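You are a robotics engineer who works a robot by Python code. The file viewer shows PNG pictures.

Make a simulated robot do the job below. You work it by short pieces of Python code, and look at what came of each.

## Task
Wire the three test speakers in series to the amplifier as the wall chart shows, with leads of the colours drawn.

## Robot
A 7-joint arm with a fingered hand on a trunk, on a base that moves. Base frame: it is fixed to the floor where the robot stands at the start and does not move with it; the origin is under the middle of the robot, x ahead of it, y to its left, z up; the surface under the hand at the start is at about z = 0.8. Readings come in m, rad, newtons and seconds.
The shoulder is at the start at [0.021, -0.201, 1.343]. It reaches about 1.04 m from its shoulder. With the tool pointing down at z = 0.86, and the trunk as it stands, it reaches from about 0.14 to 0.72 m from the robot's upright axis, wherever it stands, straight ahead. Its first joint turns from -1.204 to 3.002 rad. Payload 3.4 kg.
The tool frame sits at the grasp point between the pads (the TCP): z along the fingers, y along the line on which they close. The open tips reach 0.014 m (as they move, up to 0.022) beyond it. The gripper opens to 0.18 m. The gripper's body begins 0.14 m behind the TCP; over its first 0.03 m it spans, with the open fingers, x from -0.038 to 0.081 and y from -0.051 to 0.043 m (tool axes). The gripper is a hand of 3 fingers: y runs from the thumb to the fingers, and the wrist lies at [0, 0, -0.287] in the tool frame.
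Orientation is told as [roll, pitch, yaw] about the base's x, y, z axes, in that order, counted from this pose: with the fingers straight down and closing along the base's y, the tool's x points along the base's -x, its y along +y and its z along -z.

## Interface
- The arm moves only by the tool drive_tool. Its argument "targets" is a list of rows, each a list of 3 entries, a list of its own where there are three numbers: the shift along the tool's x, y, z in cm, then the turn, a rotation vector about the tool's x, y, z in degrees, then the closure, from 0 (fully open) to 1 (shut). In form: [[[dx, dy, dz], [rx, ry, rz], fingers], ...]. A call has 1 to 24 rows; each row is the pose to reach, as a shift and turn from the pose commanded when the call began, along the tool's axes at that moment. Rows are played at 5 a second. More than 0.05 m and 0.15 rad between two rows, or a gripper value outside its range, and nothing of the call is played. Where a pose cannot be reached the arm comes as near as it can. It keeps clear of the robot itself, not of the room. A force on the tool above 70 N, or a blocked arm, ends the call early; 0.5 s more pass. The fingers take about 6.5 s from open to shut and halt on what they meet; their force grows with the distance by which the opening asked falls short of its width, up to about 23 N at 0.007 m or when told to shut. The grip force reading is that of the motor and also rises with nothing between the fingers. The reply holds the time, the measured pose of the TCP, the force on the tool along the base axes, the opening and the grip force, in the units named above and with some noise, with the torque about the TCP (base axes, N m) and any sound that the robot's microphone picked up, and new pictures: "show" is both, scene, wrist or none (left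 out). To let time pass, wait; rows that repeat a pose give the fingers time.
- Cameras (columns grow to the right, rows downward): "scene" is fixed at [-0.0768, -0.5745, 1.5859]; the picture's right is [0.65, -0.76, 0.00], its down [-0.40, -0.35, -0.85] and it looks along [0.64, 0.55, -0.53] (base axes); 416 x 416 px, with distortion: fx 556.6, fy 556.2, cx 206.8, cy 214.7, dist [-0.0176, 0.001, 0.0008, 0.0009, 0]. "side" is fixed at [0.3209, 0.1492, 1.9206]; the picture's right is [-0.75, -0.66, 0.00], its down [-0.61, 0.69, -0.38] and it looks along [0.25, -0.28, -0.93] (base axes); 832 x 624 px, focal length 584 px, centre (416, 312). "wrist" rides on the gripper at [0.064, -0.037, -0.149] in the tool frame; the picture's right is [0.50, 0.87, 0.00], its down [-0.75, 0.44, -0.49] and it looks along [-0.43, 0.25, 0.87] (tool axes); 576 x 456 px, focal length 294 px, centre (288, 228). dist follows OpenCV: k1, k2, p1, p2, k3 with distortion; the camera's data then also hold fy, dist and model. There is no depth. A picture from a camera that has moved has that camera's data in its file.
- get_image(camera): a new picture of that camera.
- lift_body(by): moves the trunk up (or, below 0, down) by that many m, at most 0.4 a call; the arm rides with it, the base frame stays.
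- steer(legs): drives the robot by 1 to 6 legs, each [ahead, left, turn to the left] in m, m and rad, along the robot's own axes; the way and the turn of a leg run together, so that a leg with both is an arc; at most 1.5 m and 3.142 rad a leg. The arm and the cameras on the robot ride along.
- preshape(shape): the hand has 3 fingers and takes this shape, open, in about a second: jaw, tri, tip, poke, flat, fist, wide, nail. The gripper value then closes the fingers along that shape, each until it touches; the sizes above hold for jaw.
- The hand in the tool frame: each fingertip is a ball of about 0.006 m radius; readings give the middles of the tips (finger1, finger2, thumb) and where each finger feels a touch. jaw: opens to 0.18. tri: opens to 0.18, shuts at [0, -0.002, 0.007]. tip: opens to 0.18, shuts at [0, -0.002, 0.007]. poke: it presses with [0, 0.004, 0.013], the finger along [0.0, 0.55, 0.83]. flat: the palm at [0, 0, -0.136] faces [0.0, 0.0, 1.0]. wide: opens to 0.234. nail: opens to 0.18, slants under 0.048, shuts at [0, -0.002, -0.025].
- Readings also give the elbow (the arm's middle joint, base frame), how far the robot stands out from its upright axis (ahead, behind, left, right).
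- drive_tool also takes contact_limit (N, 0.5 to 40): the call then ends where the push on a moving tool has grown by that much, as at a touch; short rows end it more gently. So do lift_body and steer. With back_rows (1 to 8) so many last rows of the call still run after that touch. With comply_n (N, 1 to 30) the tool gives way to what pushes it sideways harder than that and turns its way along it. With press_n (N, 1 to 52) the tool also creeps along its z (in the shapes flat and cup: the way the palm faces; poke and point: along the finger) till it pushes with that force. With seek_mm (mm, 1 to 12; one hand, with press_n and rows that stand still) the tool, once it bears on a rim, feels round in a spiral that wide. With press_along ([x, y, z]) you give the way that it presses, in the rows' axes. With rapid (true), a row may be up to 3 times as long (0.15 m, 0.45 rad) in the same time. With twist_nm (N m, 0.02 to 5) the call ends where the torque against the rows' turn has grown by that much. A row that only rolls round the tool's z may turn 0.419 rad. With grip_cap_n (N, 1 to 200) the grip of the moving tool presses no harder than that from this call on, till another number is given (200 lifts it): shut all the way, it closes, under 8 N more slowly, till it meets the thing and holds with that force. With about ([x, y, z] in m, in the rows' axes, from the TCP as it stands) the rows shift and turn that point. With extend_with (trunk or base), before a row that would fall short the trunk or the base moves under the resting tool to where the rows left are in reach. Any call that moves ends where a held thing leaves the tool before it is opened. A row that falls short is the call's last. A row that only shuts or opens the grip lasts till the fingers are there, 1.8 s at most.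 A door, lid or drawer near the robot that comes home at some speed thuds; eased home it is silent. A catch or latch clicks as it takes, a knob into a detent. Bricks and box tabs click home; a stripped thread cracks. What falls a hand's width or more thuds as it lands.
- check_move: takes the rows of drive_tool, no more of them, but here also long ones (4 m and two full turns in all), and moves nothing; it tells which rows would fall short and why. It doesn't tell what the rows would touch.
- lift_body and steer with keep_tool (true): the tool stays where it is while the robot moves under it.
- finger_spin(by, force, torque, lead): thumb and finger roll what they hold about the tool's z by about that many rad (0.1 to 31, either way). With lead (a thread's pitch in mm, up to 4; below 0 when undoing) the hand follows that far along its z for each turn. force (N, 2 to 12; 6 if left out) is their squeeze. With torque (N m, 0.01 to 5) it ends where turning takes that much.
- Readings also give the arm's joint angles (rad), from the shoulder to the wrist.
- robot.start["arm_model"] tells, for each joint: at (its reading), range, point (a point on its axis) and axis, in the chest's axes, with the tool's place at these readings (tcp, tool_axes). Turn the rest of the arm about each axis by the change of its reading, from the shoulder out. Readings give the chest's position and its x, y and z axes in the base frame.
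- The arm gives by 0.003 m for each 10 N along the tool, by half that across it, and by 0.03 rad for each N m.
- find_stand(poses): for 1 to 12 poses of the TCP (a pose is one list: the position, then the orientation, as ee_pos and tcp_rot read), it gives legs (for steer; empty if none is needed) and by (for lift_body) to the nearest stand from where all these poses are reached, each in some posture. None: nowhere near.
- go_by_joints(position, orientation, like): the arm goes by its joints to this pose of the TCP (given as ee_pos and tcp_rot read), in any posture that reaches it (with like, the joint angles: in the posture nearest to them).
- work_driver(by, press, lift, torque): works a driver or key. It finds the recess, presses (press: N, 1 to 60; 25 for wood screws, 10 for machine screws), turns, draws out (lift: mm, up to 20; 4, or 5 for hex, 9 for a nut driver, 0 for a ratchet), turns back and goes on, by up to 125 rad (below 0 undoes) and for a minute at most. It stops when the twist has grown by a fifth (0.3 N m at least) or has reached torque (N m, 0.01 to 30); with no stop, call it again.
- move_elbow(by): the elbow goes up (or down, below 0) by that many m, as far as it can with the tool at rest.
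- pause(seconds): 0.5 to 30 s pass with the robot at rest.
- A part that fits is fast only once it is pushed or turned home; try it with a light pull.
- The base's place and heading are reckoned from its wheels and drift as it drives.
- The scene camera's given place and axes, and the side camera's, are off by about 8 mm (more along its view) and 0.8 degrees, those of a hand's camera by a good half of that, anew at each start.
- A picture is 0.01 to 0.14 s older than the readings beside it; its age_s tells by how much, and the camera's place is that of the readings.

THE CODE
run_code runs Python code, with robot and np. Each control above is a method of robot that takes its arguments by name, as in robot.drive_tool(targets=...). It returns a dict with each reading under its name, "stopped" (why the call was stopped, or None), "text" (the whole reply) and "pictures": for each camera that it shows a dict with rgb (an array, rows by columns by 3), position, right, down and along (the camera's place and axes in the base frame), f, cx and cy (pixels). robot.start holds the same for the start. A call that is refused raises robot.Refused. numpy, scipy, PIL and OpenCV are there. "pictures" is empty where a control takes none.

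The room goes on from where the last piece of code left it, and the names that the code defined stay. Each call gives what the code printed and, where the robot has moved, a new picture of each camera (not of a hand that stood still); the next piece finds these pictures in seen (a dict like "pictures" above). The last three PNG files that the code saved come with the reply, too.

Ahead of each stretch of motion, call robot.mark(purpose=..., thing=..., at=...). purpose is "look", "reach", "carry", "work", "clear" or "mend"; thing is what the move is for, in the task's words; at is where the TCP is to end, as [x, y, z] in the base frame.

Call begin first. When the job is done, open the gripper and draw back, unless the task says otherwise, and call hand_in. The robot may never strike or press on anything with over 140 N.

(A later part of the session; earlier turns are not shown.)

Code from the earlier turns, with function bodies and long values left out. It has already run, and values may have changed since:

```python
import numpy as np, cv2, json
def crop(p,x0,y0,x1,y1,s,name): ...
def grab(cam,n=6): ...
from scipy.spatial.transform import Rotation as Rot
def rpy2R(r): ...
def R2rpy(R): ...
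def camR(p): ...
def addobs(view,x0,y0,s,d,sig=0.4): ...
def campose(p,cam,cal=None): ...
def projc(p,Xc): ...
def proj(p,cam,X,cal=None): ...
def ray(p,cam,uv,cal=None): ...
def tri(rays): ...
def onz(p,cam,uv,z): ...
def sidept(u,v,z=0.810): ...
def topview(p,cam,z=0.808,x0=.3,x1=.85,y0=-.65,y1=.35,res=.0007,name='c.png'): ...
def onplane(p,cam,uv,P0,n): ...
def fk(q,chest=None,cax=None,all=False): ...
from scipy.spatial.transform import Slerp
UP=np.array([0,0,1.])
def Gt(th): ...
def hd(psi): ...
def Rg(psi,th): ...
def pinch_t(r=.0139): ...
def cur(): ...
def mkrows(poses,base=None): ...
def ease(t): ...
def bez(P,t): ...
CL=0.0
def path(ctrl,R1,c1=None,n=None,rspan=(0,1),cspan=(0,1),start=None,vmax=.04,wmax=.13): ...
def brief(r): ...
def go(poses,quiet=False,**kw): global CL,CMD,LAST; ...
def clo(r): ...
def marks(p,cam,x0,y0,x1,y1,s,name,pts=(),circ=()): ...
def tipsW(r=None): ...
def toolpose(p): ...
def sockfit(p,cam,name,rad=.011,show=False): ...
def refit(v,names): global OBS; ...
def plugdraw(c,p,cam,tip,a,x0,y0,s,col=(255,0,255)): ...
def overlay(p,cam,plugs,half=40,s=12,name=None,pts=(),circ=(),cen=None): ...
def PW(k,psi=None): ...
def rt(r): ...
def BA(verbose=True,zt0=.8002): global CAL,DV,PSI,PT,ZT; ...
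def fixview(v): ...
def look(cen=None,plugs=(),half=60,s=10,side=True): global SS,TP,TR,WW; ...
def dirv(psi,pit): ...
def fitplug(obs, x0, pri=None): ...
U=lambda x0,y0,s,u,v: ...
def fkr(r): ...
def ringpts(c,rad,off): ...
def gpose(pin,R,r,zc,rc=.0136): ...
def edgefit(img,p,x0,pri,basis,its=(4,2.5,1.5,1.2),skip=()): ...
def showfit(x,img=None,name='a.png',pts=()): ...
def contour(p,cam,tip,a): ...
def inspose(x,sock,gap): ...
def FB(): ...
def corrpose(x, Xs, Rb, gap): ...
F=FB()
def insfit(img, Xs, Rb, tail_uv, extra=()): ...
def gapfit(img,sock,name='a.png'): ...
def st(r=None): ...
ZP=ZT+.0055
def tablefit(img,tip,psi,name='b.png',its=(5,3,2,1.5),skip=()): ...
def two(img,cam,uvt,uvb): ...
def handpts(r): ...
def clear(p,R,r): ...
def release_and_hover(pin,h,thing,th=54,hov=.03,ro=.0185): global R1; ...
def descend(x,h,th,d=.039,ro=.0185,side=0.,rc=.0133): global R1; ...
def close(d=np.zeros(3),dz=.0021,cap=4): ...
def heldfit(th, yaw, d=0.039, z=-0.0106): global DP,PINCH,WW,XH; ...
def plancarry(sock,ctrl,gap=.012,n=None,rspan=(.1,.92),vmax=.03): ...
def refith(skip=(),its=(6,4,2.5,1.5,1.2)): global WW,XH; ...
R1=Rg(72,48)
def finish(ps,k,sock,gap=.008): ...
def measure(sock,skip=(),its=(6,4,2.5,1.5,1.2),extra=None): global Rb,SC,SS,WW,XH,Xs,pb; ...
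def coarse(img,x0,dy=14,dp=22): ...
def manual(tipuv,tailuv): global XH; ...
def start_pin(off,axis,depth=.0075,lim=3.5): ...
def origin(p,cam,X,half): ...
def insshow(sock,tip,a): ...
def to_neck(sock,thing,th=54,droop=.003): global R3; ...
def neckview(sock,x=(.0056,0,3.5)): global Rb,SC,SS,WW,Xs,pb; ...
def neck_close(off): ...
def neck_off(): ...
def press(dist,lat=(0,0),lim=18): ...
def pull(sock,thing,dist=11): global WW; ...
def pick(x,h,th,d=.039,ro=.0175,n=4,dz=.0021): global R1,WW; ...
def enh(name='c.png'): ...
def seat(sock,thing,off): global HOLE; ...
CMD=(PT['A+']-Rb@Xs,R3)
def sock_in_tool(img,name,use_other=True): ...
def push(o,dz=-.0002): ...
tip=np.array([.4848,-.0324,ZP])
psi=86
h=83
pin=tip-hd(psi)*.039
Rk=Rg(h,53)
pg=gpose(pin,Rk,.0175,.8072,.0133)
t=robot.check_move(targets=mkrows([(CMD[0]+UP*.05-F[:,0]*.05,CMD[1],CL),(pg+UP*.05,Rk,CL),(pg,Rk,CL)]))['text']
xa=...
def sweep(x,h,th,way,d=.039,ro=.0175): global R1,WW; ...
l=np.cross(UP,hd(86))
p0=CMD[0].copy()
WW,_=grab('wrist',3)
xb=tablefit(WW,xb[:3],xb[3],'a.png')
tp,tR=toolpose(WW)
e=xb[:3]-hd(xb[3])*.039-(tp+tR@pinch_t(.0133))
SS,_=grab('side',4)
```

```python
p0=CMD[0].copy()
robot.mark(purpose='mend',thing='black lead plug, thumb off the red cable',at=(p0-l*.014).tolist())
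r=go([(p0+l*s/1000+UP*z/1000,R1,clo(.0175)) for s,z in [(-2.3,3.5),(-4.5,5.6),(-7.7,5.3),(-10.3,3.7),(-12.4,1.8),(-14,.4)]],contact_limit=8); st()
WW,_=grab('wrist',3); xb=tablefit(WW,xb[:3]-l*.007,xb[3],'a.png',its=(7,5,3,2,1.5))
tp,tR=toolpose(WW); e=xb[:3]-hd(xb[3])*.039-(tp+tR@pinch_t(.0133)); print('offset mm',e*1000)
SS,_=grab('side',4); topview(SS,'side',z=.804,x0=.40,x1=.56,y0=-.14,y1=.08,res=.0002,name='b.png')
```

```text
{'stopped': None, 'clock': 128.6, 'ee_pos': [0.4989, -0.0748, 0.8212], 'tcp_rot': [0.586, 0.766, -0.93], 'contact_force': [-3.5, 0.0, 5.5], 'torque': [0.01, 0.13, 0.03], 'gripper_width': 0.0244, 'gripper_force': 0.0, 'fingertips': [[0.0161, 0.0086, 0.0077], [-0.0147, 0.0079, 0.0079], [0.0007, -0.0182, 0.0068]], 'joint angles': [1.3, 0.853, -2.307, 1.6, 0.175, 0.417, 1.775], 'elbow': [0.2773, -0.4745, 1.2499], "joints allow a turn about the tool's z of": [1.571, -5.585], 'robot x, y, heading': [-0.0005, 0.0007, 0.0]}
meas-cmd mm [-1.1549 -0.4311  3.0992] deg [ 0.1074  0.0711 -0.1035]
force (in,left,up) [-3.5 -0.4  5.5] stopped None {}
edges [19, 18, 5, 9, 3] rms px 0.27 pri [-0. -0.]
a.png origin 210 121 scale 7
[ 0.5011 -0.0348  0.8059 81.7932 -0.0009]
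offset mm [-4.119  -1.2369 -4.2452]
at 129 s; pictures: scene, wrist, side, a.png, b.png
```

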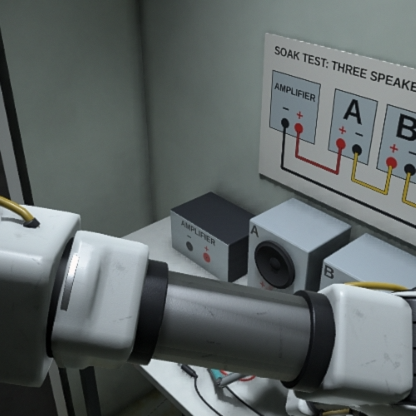

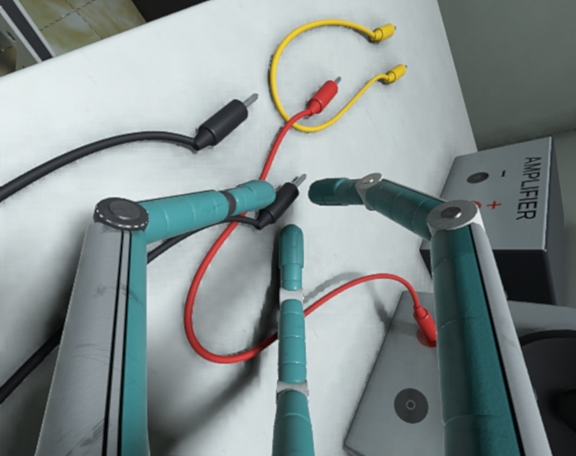

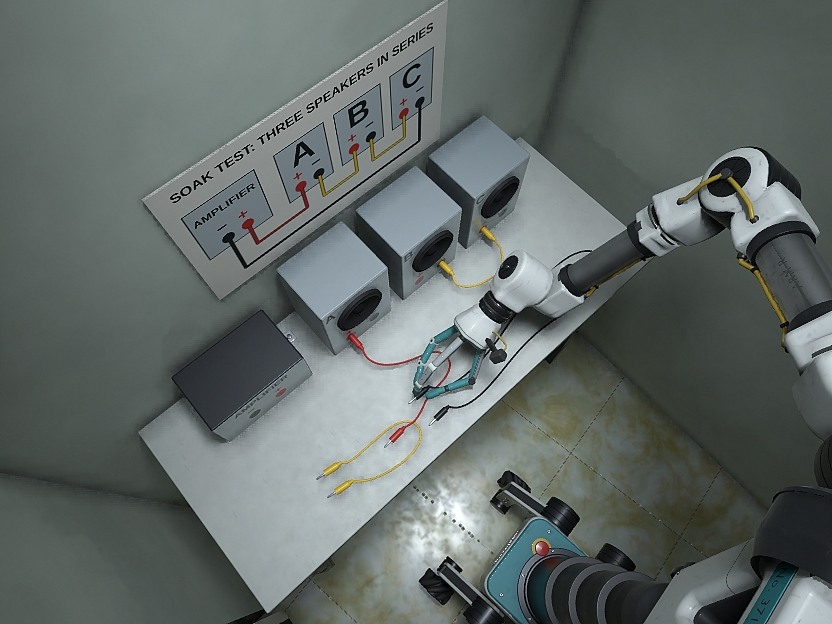

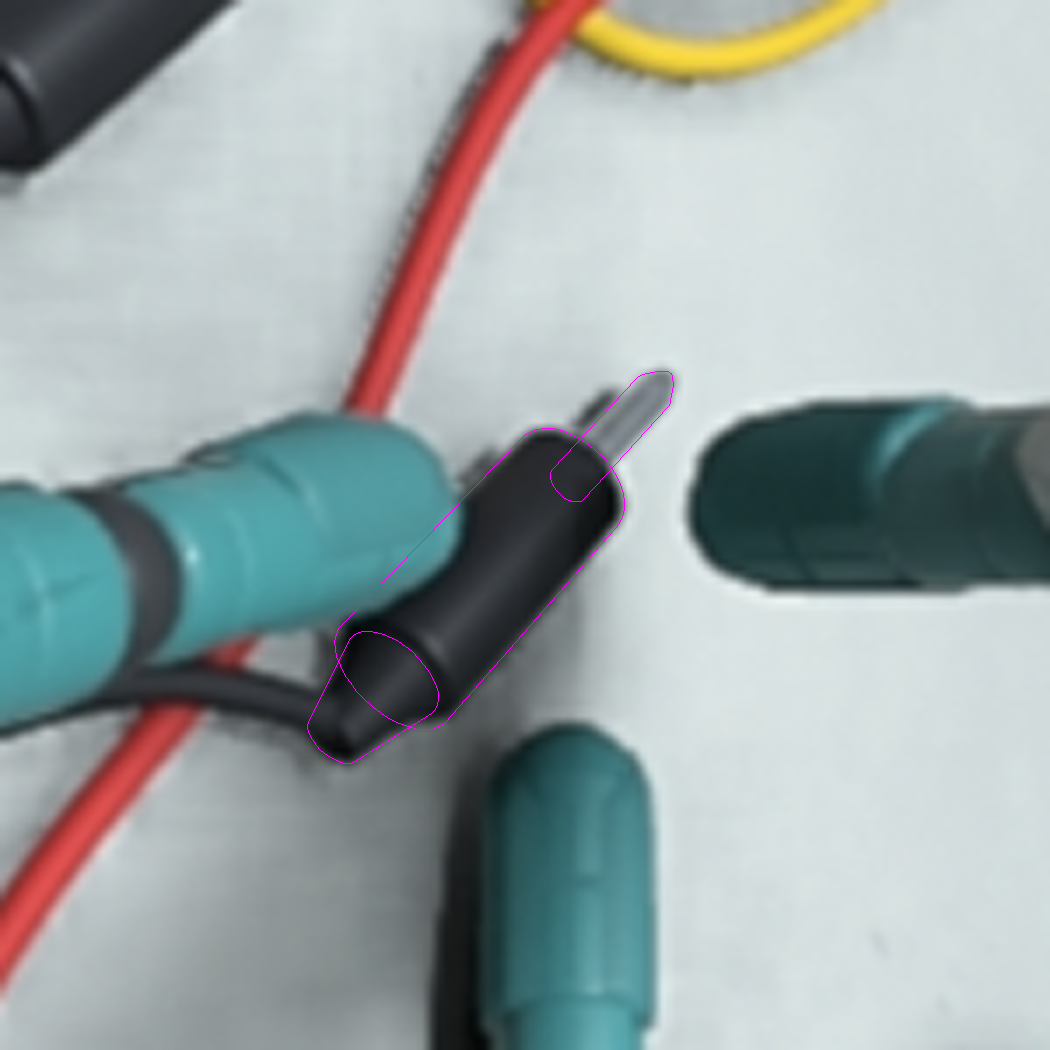

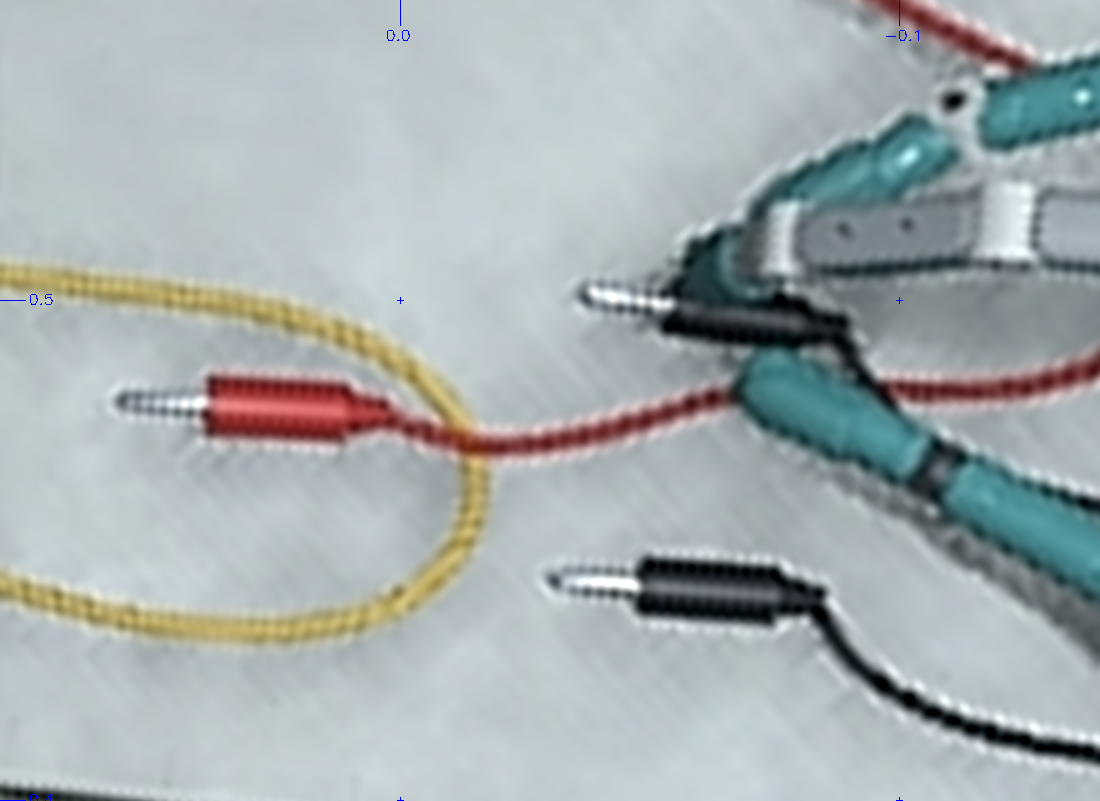

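```python
p0=CMD[0].copy(); c0=p0+R1@pinch_t(.0175); rows=[]
for i in range(1,7):
    t=i/6; rr=.0175+t*.0115
    rows.append((c0+l*.0095*t+UP*.0005*min(1,2*t)-R1@pinch_t(rr),R1,clo(rr)))
robot.mark(purpose='mend',thing='red cable, draw it aside from the black plug',at=rows[-1][0].tolist())
r=go(rows,contact_limit=10); st()
WW,_=grab('wrist',3); xb=tablefit(WW,xb[:3],xb[3],'a.png')
SS,_=grab('side',4); topview(SS,'side',z=.804,x0=.40,x1=.56,y0=-.14,y1=.08,res=.0002,name='b.png')
```

```text
{'stopped': None, 'clock': 130.4, 'ee_pos': [0.4921, -0.0712, 0.8264], 'tcp_rot': [0.591, 0.763, -0.929], 'contact_force': [2.6, -0.4, 3.8], 'torque': [-0.01, 0.06, 0.01], 'gripper_width': 0.0484, 'gripper_force': 0.0, 'fingertips': [[0.0249, 0.0153, 0.009], [-0.0255, 0.0154, 0.0069], [0.0003, -0.0314, 0.007]], 'joint angles': [1.306, 0.871, -2.304, 1.644, 0.166, 0.384, 1.775], 'elbow': [0.2723, -0.4792, 1.2498], "joints allow a turn about the tool's z of": [1.571, -5.585], 'robot x, y, heading': [-0.0005, 0.0007, 0.0]}
meas-cmd mm [ 1.1002 -0.9284  3.2071] deg [ 0.0937 -0.1976 -0.2443]
force (in,left,up) [ 2.6 -0.1  3.8] stopped None {}
edges [14, 28, 5, 9, 3] rms px 0.26 pri [-0.   0.1]
a.png origin 205 132 scale 7
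[ 0.5014 -0.0343  0.8059 79.0913  0.0077]
at 130 s; pictures: scene, wrist, side, a.png, b.png
```

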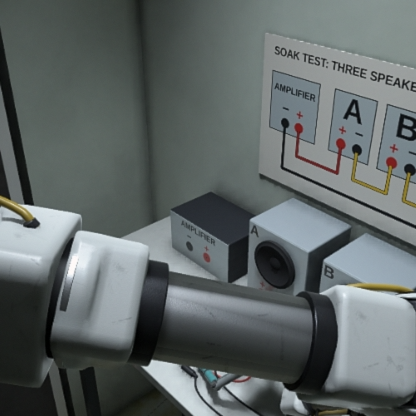

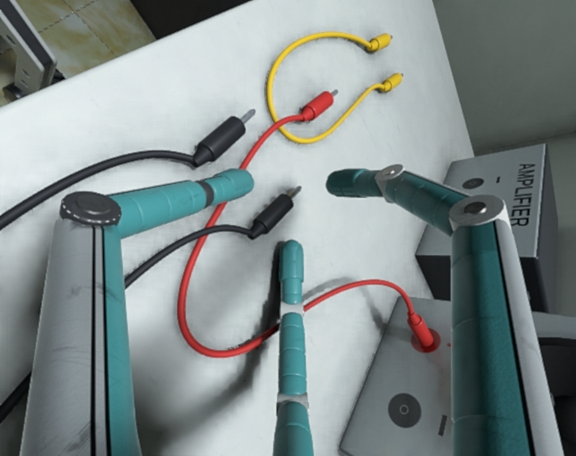

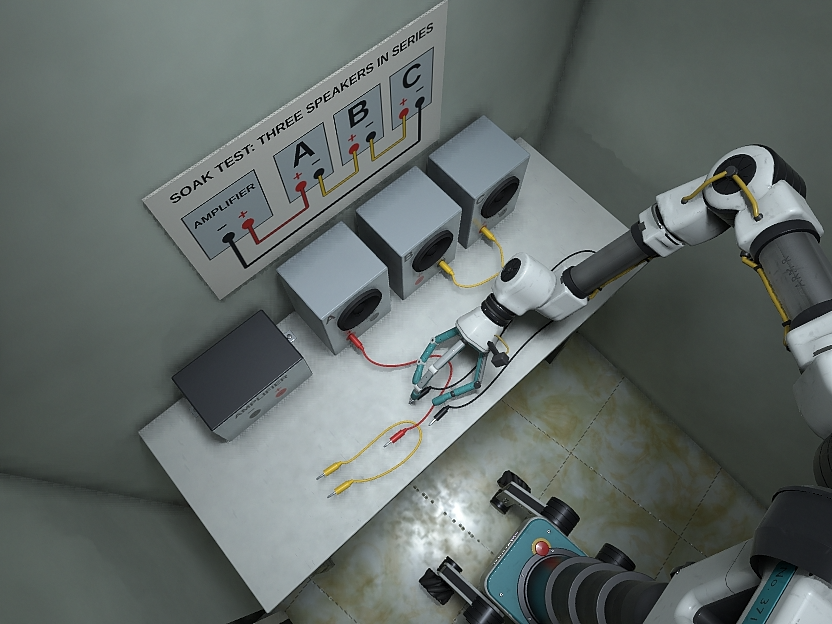

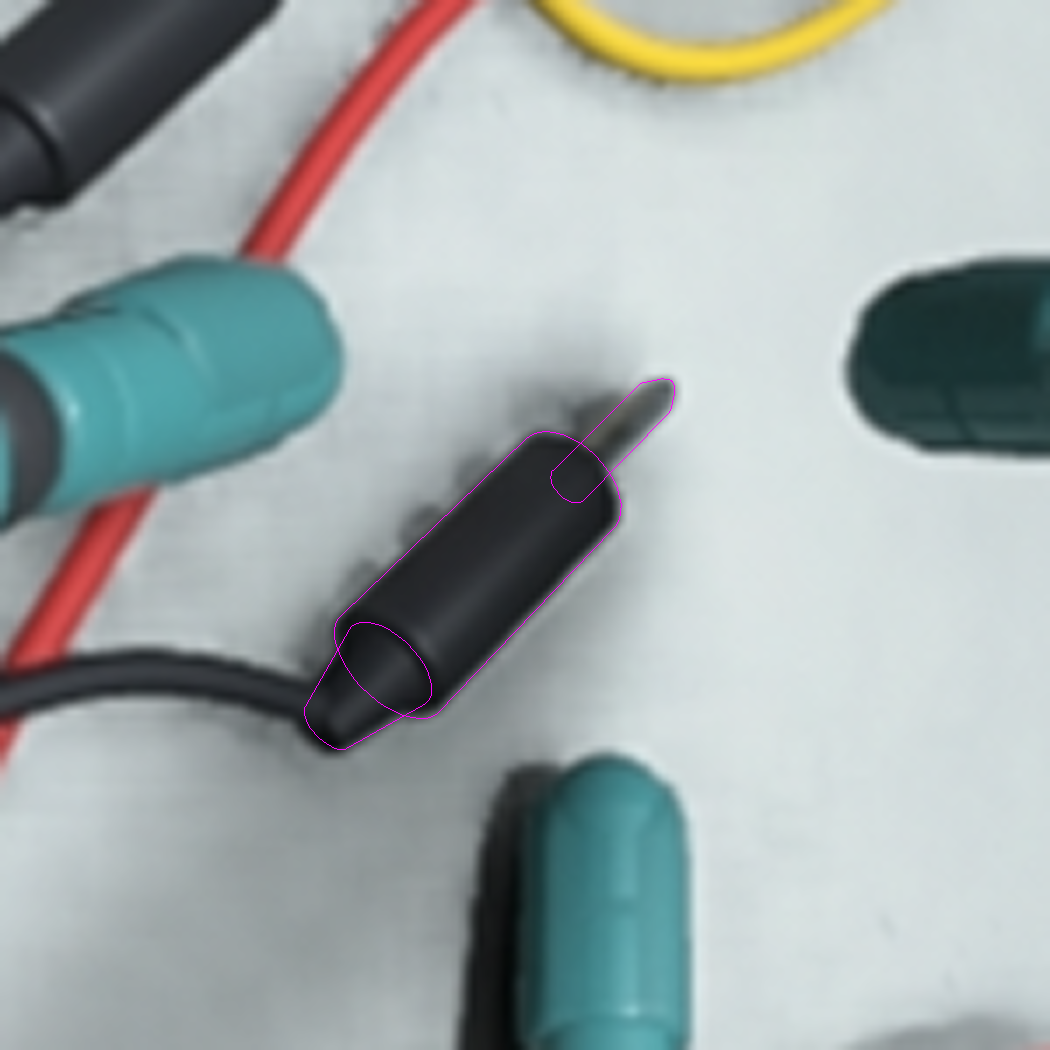

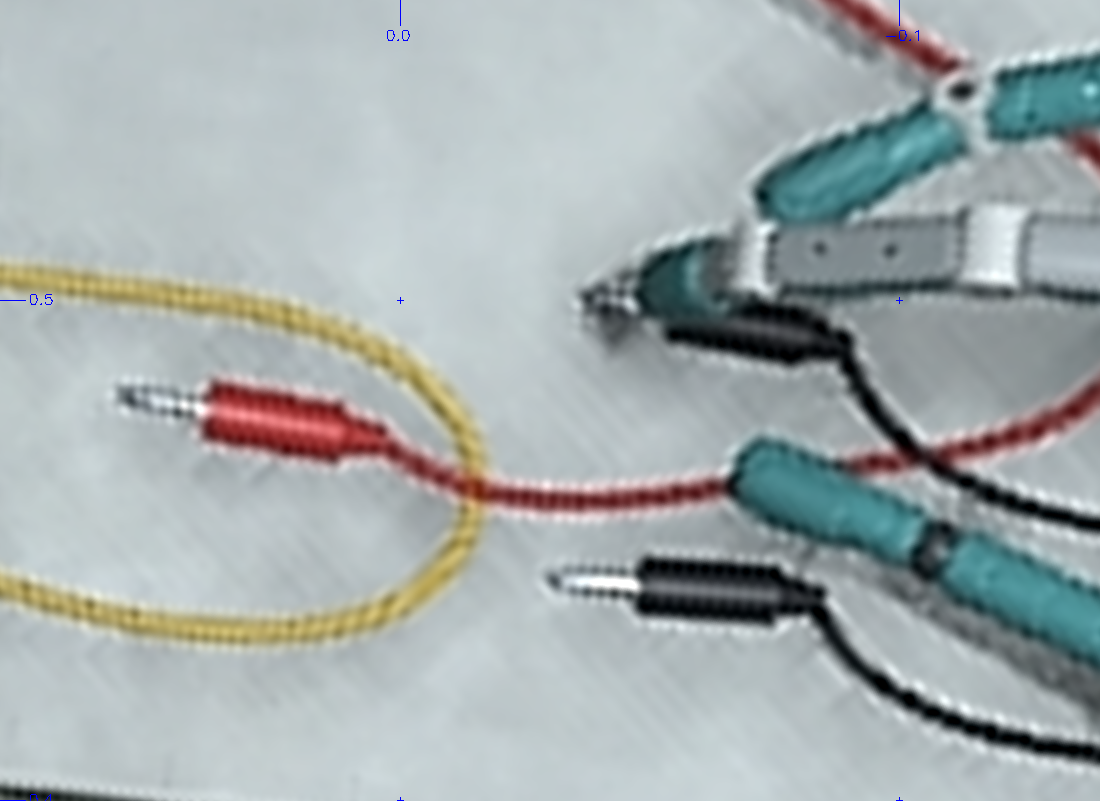

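```python
p0=CMD[0].copy(); Ra=CMD[1]; c0=p0+Ra@pinch_t(.029); h=77.5; Rn=Rg(h,53)
xa=np.array([.501,-.0348,ZP,79.5,0]); pin=xa[:3]-hd(xa[3])*.039; pg=gpose(pin,Rn,.0175,.8069,.0133); c1=pg+Rn@pinch_t(.0175)
robot.mark(purpose='reach',thing='black lead plug',at=pg.tolist())
sl=Slerp([0,1],Rot.from_matrix([Ra,Rn])); rows=[(p0-l*.002+UP*.005,Ra,clo(.029)),(p0-l*.0025+UP*.0105,Ra,clo(.029))]
ca=c0-l*.0025+UP*.0105
for t in (.2,.4,.6,.8,1):
    rr=.029-.0115*t; R=sl(t).as_matrix(); rows.append((ca+(c1+UP*.009-ca)*t+UP*.002*np.sin(np.pi*t)-R@pinch_t(rr),R,clo(rr)))
r=go(rows,quiet=True); st(); print(r['fingertips'])
WW,_=grab('wrist',3); xa=tablefit(WW,xa[:3],xa[3],'a.png')
SS,_=grab('side',4); topview(SS,'side',z=.804,x0=.40,x1=.56,y0=-.14,y1=.08,res=.0002,name='b.png')
```

```text
force (in,left,up) [ 0.8 -0.6  0.1] stopped None {}
[[0.0149, 0.0088, 0.0066], [-0.0141, 0.0091, 0.0074], [0.0009, -0.0178, 0.0083]]
edges [19, 17, 5, 9, 3] rms px 0.27 pri [ 0. -0.]
a.png origin 204 125 scale 7
[ 0.4997 -0.035   0.8059 79.6231 -0.0014]
at 132 s; pictures: scene, wrist, side, a.png, b.png
```

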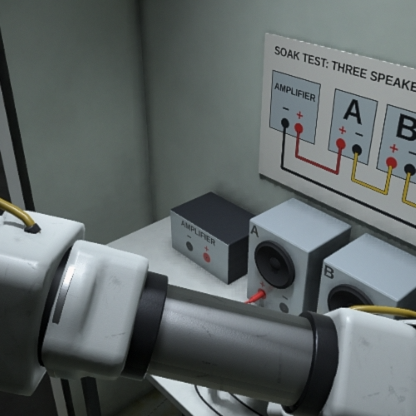

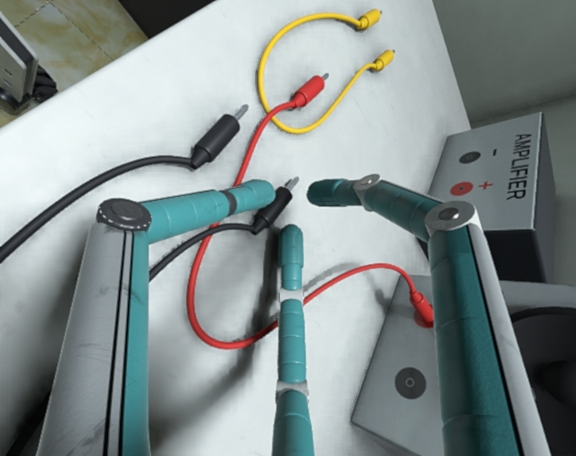

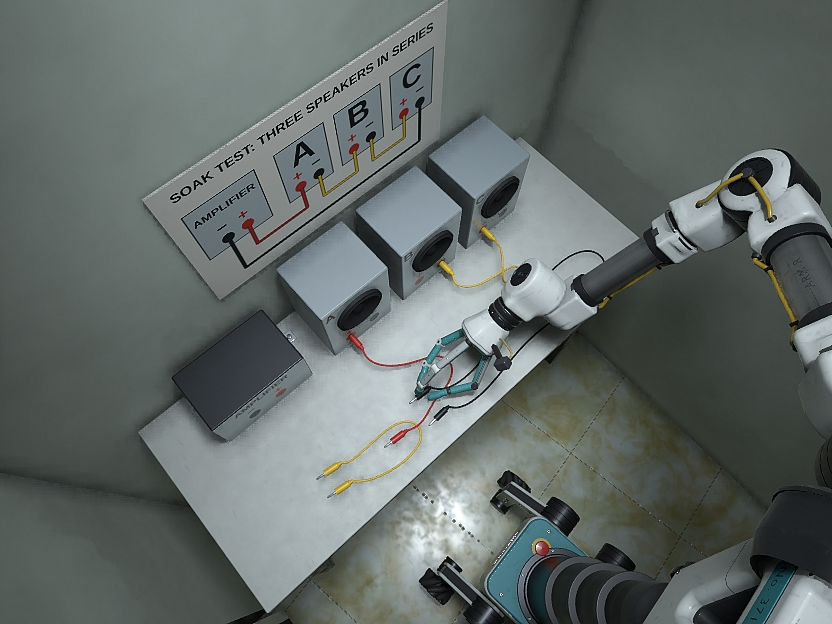

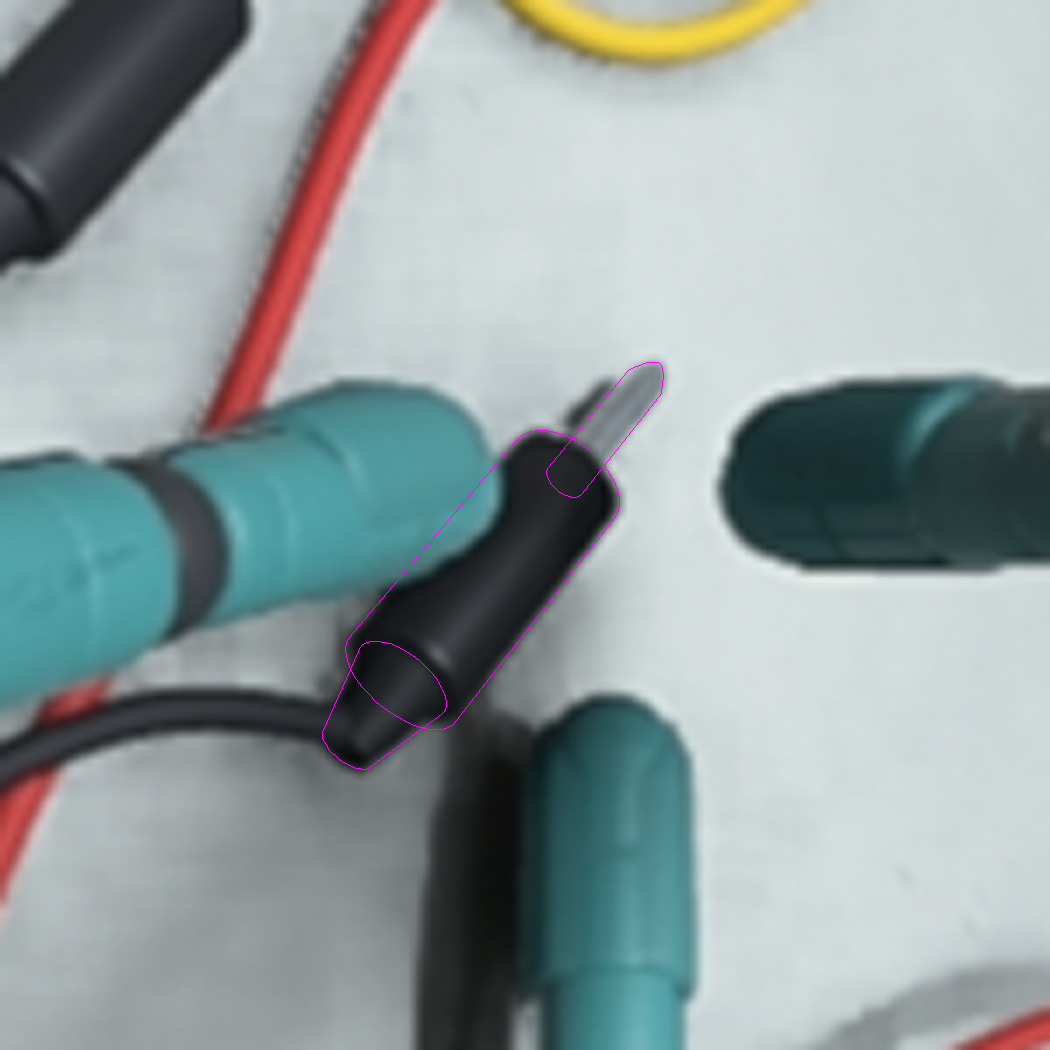

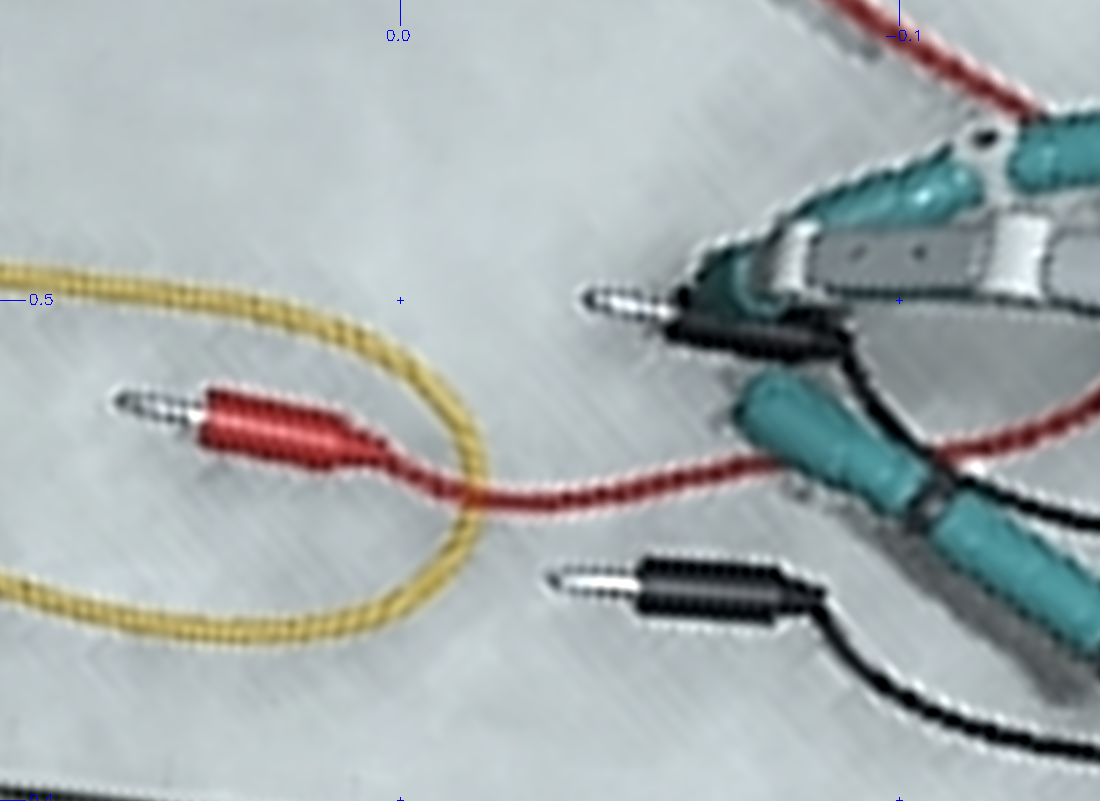

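```python
xa[:2]=[.5004,-.0355]
r=pick(xa,77.5,53,n=3)
```

```text
force (in,left,up) [-0.6 -0.1  0. ] stopped None {}
None
edges [20, 25, 5, 9, 3] rms px 0.31 pri [-0.1  0.2]
b.png origin 214 123 scale 7
[ 0.5002 -0.0369  0.8059 79.513   0.027 ]
offset mm [-0.6989 -0.9674  0.    ]
{'stopped': None, 'clock': 135.5, 'ee_pos': [0.4912, -0.0771, 0.8186], 'tcp_rot': [0.583, 0.764, -1.028], 'contact_force': [-0.1, -0.3, 1.2], 'mean force': [0.05, 0.22, 1.0], 'torque': [0.0, 0.01, -0.02], 'gripper_width': 0.0097, 'gripper_force': 2.8, 'fingertips': [[0.0029, 0.002, 0.0061], [-0.0115, 0.0075, 0.0067], [0.0003, -0.0109, 0.0071]], 'touch': [[0.0001, -0.0005, 0.0092], [-0.0088, 0.0018, 0.0065], [-0.0031, -0.0081, 0.0083]], 'joint angles': [1.22, 0.922, -2.213, 1.695, 0.202, 0.283, 1.74], 'elbow': [0.2518, -0.4909, 1.2349], "joints allow a turn about the tool's z of": [1.92, -5.585], 'robot x, y, heading': [-0.0005, 0.0007, 0.0]}
meas-cmd mm [-1.1326 -0.7198  2.5992] deg [-0.0485  0.1072 -0.0996]
force (in,left,up) [0.  0.2 1. ] stopped None {}
edges [20, 3, 5, 7, 3] rms px 0.29 pri [-0.1 -0.1]
XH [ 0.0402  0.0022 -0.0099  3.2424  0.9709] DP 0.03850599785294968 PINCH [ 0.0018  0.0001 -0.0106]
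a.png origin 242 151 scale 12
at 136 s; pictures: scene, wrist, side, b.png, a.png
```

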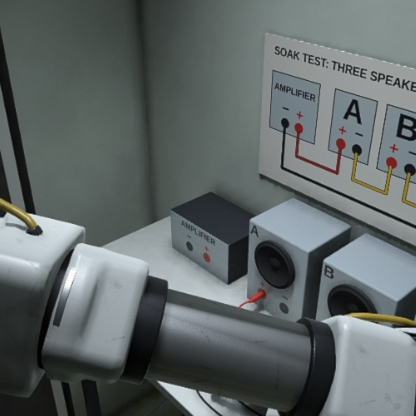

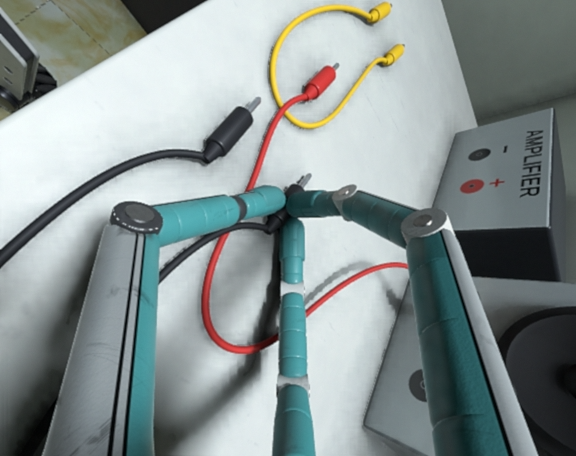

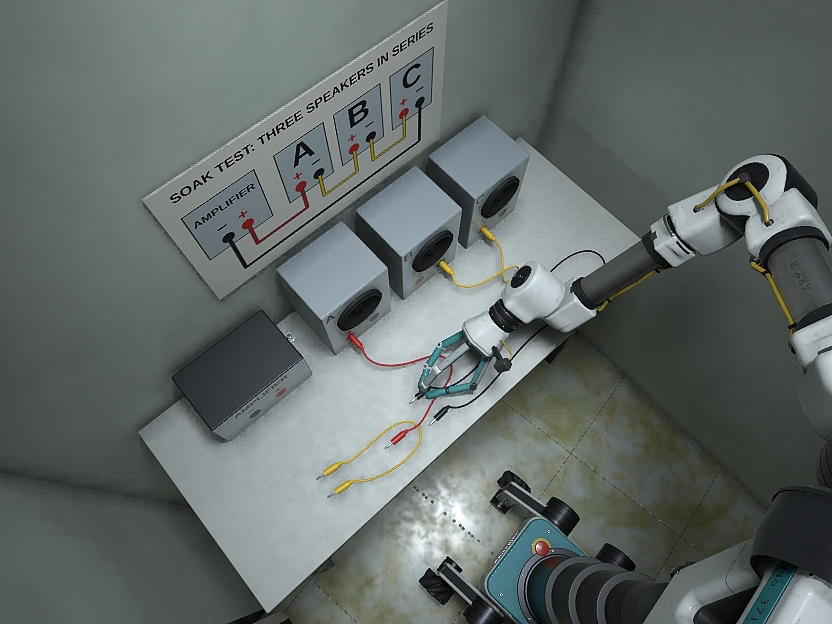

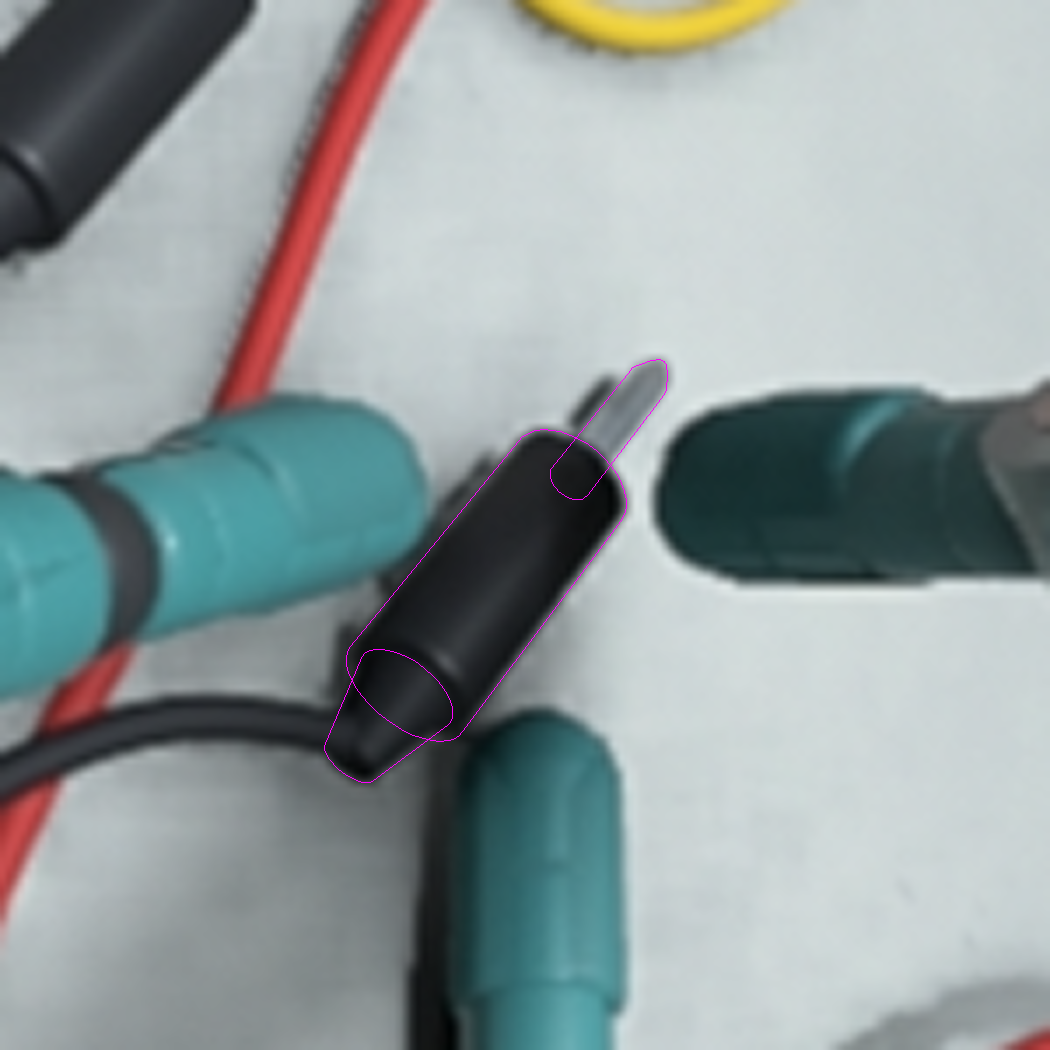

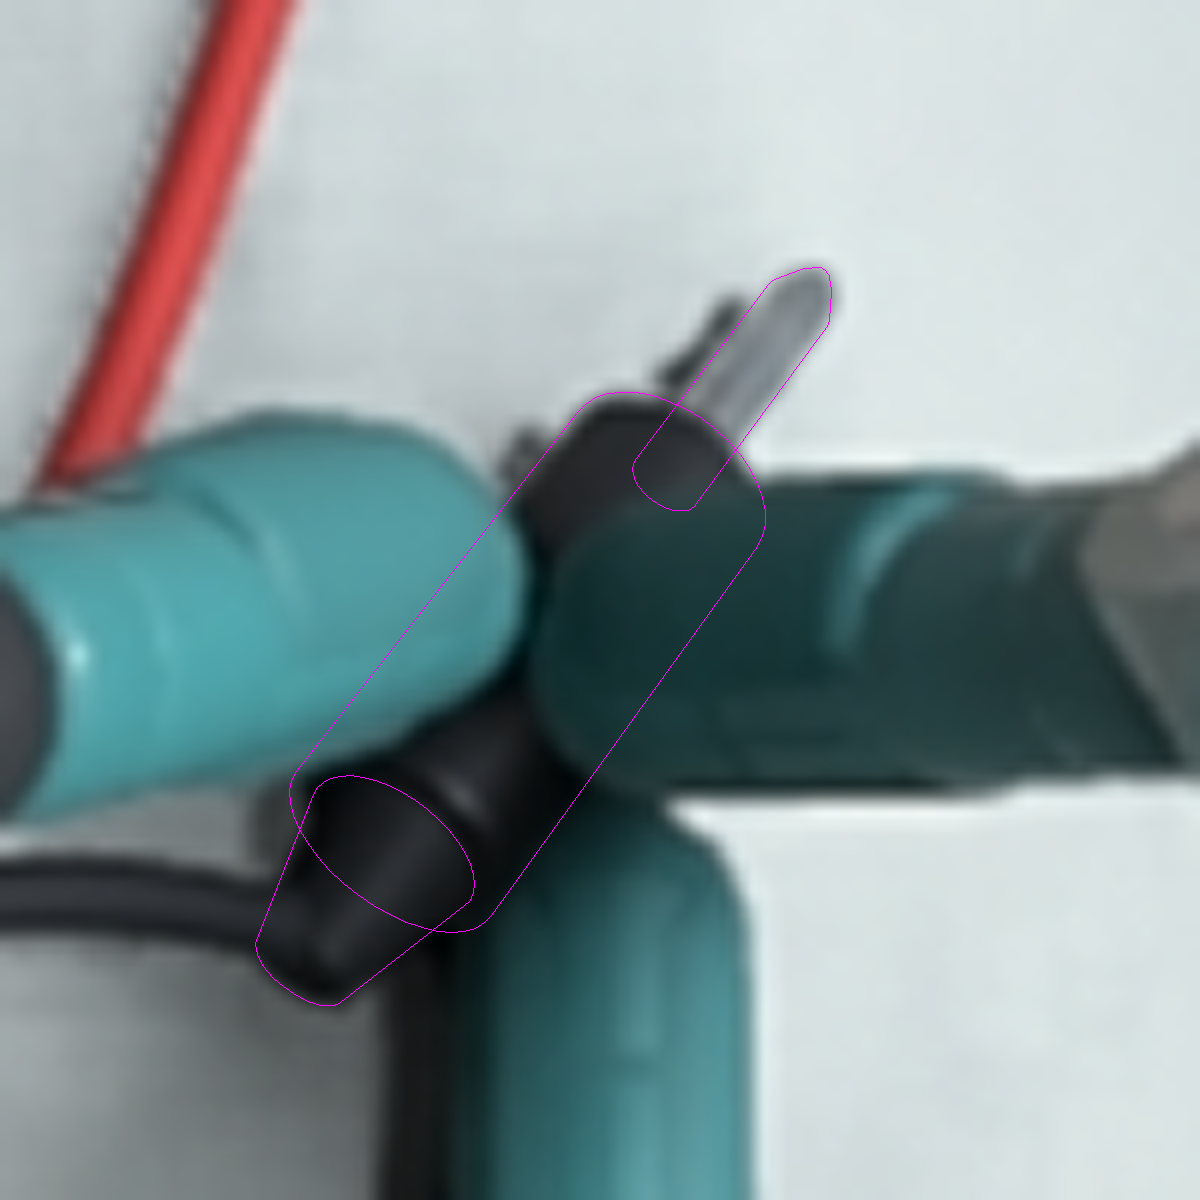

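```python
ps=plancarry('C-',[np.array([.56,-.06,.93]),np.array([.58,-.22,.93]),np.array([.54,-.42,.91])],gap=.007,n=27,rspan=(.12,.8))
for p,R,c in ps[::3]: print(p.round(3),end=' ')
robot.mark(purpose='carry',thing='black lead plug to speaker C - socket',at=ps[-1][0].tolist())
r=go([(CMD[0]-UP*.0015,CMD[1],1)],quiet=True,show='none'); st(); print(r['fingertips'],r['touch'])
k=14
r=go(ps[:k]); refith()
SS,_=grab('side',3); topview(SS,'side',name='b.png')
```

```text
27 rows; least room {'box': 17, 'B-': 67, 'C+': 35, 'A+': 108} pin gap 0.007
[ 0.492 -0.076  0.817] [ 0.495 -0.076  0.834] [ 0.511 -0.084  0.866] [ 0.535 -0.127  0.897] [ 0.551 -0.221  0.91 ] [ 0.552 -0.336  0.9  ] [ 0.55  -0.421  0.877] [ 0.558 -0.458  0.858] [ 0.57  -0.466  0.85 ] force (in,left,up) [-0.1 -1.9  3.6] stopped None {}
[[0.0029, 0.002, 0.0061], [-0.0103, 0.0066, 0.007], [0.0003, -0.0109, 0.0071]] [[0.001, 0.0006, 0.0106], [-0.0093, 0.0027, 0.0072], [-0.0027, -0.0079, 0.0076]]
{'stopped': 'stopped in row 6: the held thing left the tool; the commanded pose is now the measured one', 'clock': 138.1, 'ee_pos': [0.5025, -0.0786, 0.8535], 'tcp_rot': [0.582, 0.764, -1.107], 'contact_force': [0.2, 0.4, 0.0], 'torque': [0.0, -0.02, 0.02], 'gripper_width': 0.0, 'gripper_force': 1.6, 'fingertips': [[0.0032, 0.003, 0.0086], [-0.0069, 0.0036, 0.008], [0.0003, -0.0052, 0.0088]], 'joint angles': [1.274, 0.977, -2.203, 1.801, 0.206, 0.19, 1.798], 'elbow': [0.2403, -0.5079, 1.2576], "joints allow a turn about the tool's z of": [2.094, -5.76], 'robot x, y, heading': [-0.0004, 0.0007, 0.0], 'stopped in row 6': 'the held thing left the tool; the commanded pose is now the measured one'}
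meas-cmd mm [0. 0. 0.] deg [0. 0. 0.]
edges [0, 1, 0, 0, 0] rms px 0.0 pri [ 0. -0.  0.]
[ 0.0384  0.0114 -0.0142 17.1315 -5.3019]
a.png origin 242 151 scale 12
at 138 s; pictures: scene, wrist, side, a.png, b.png
```

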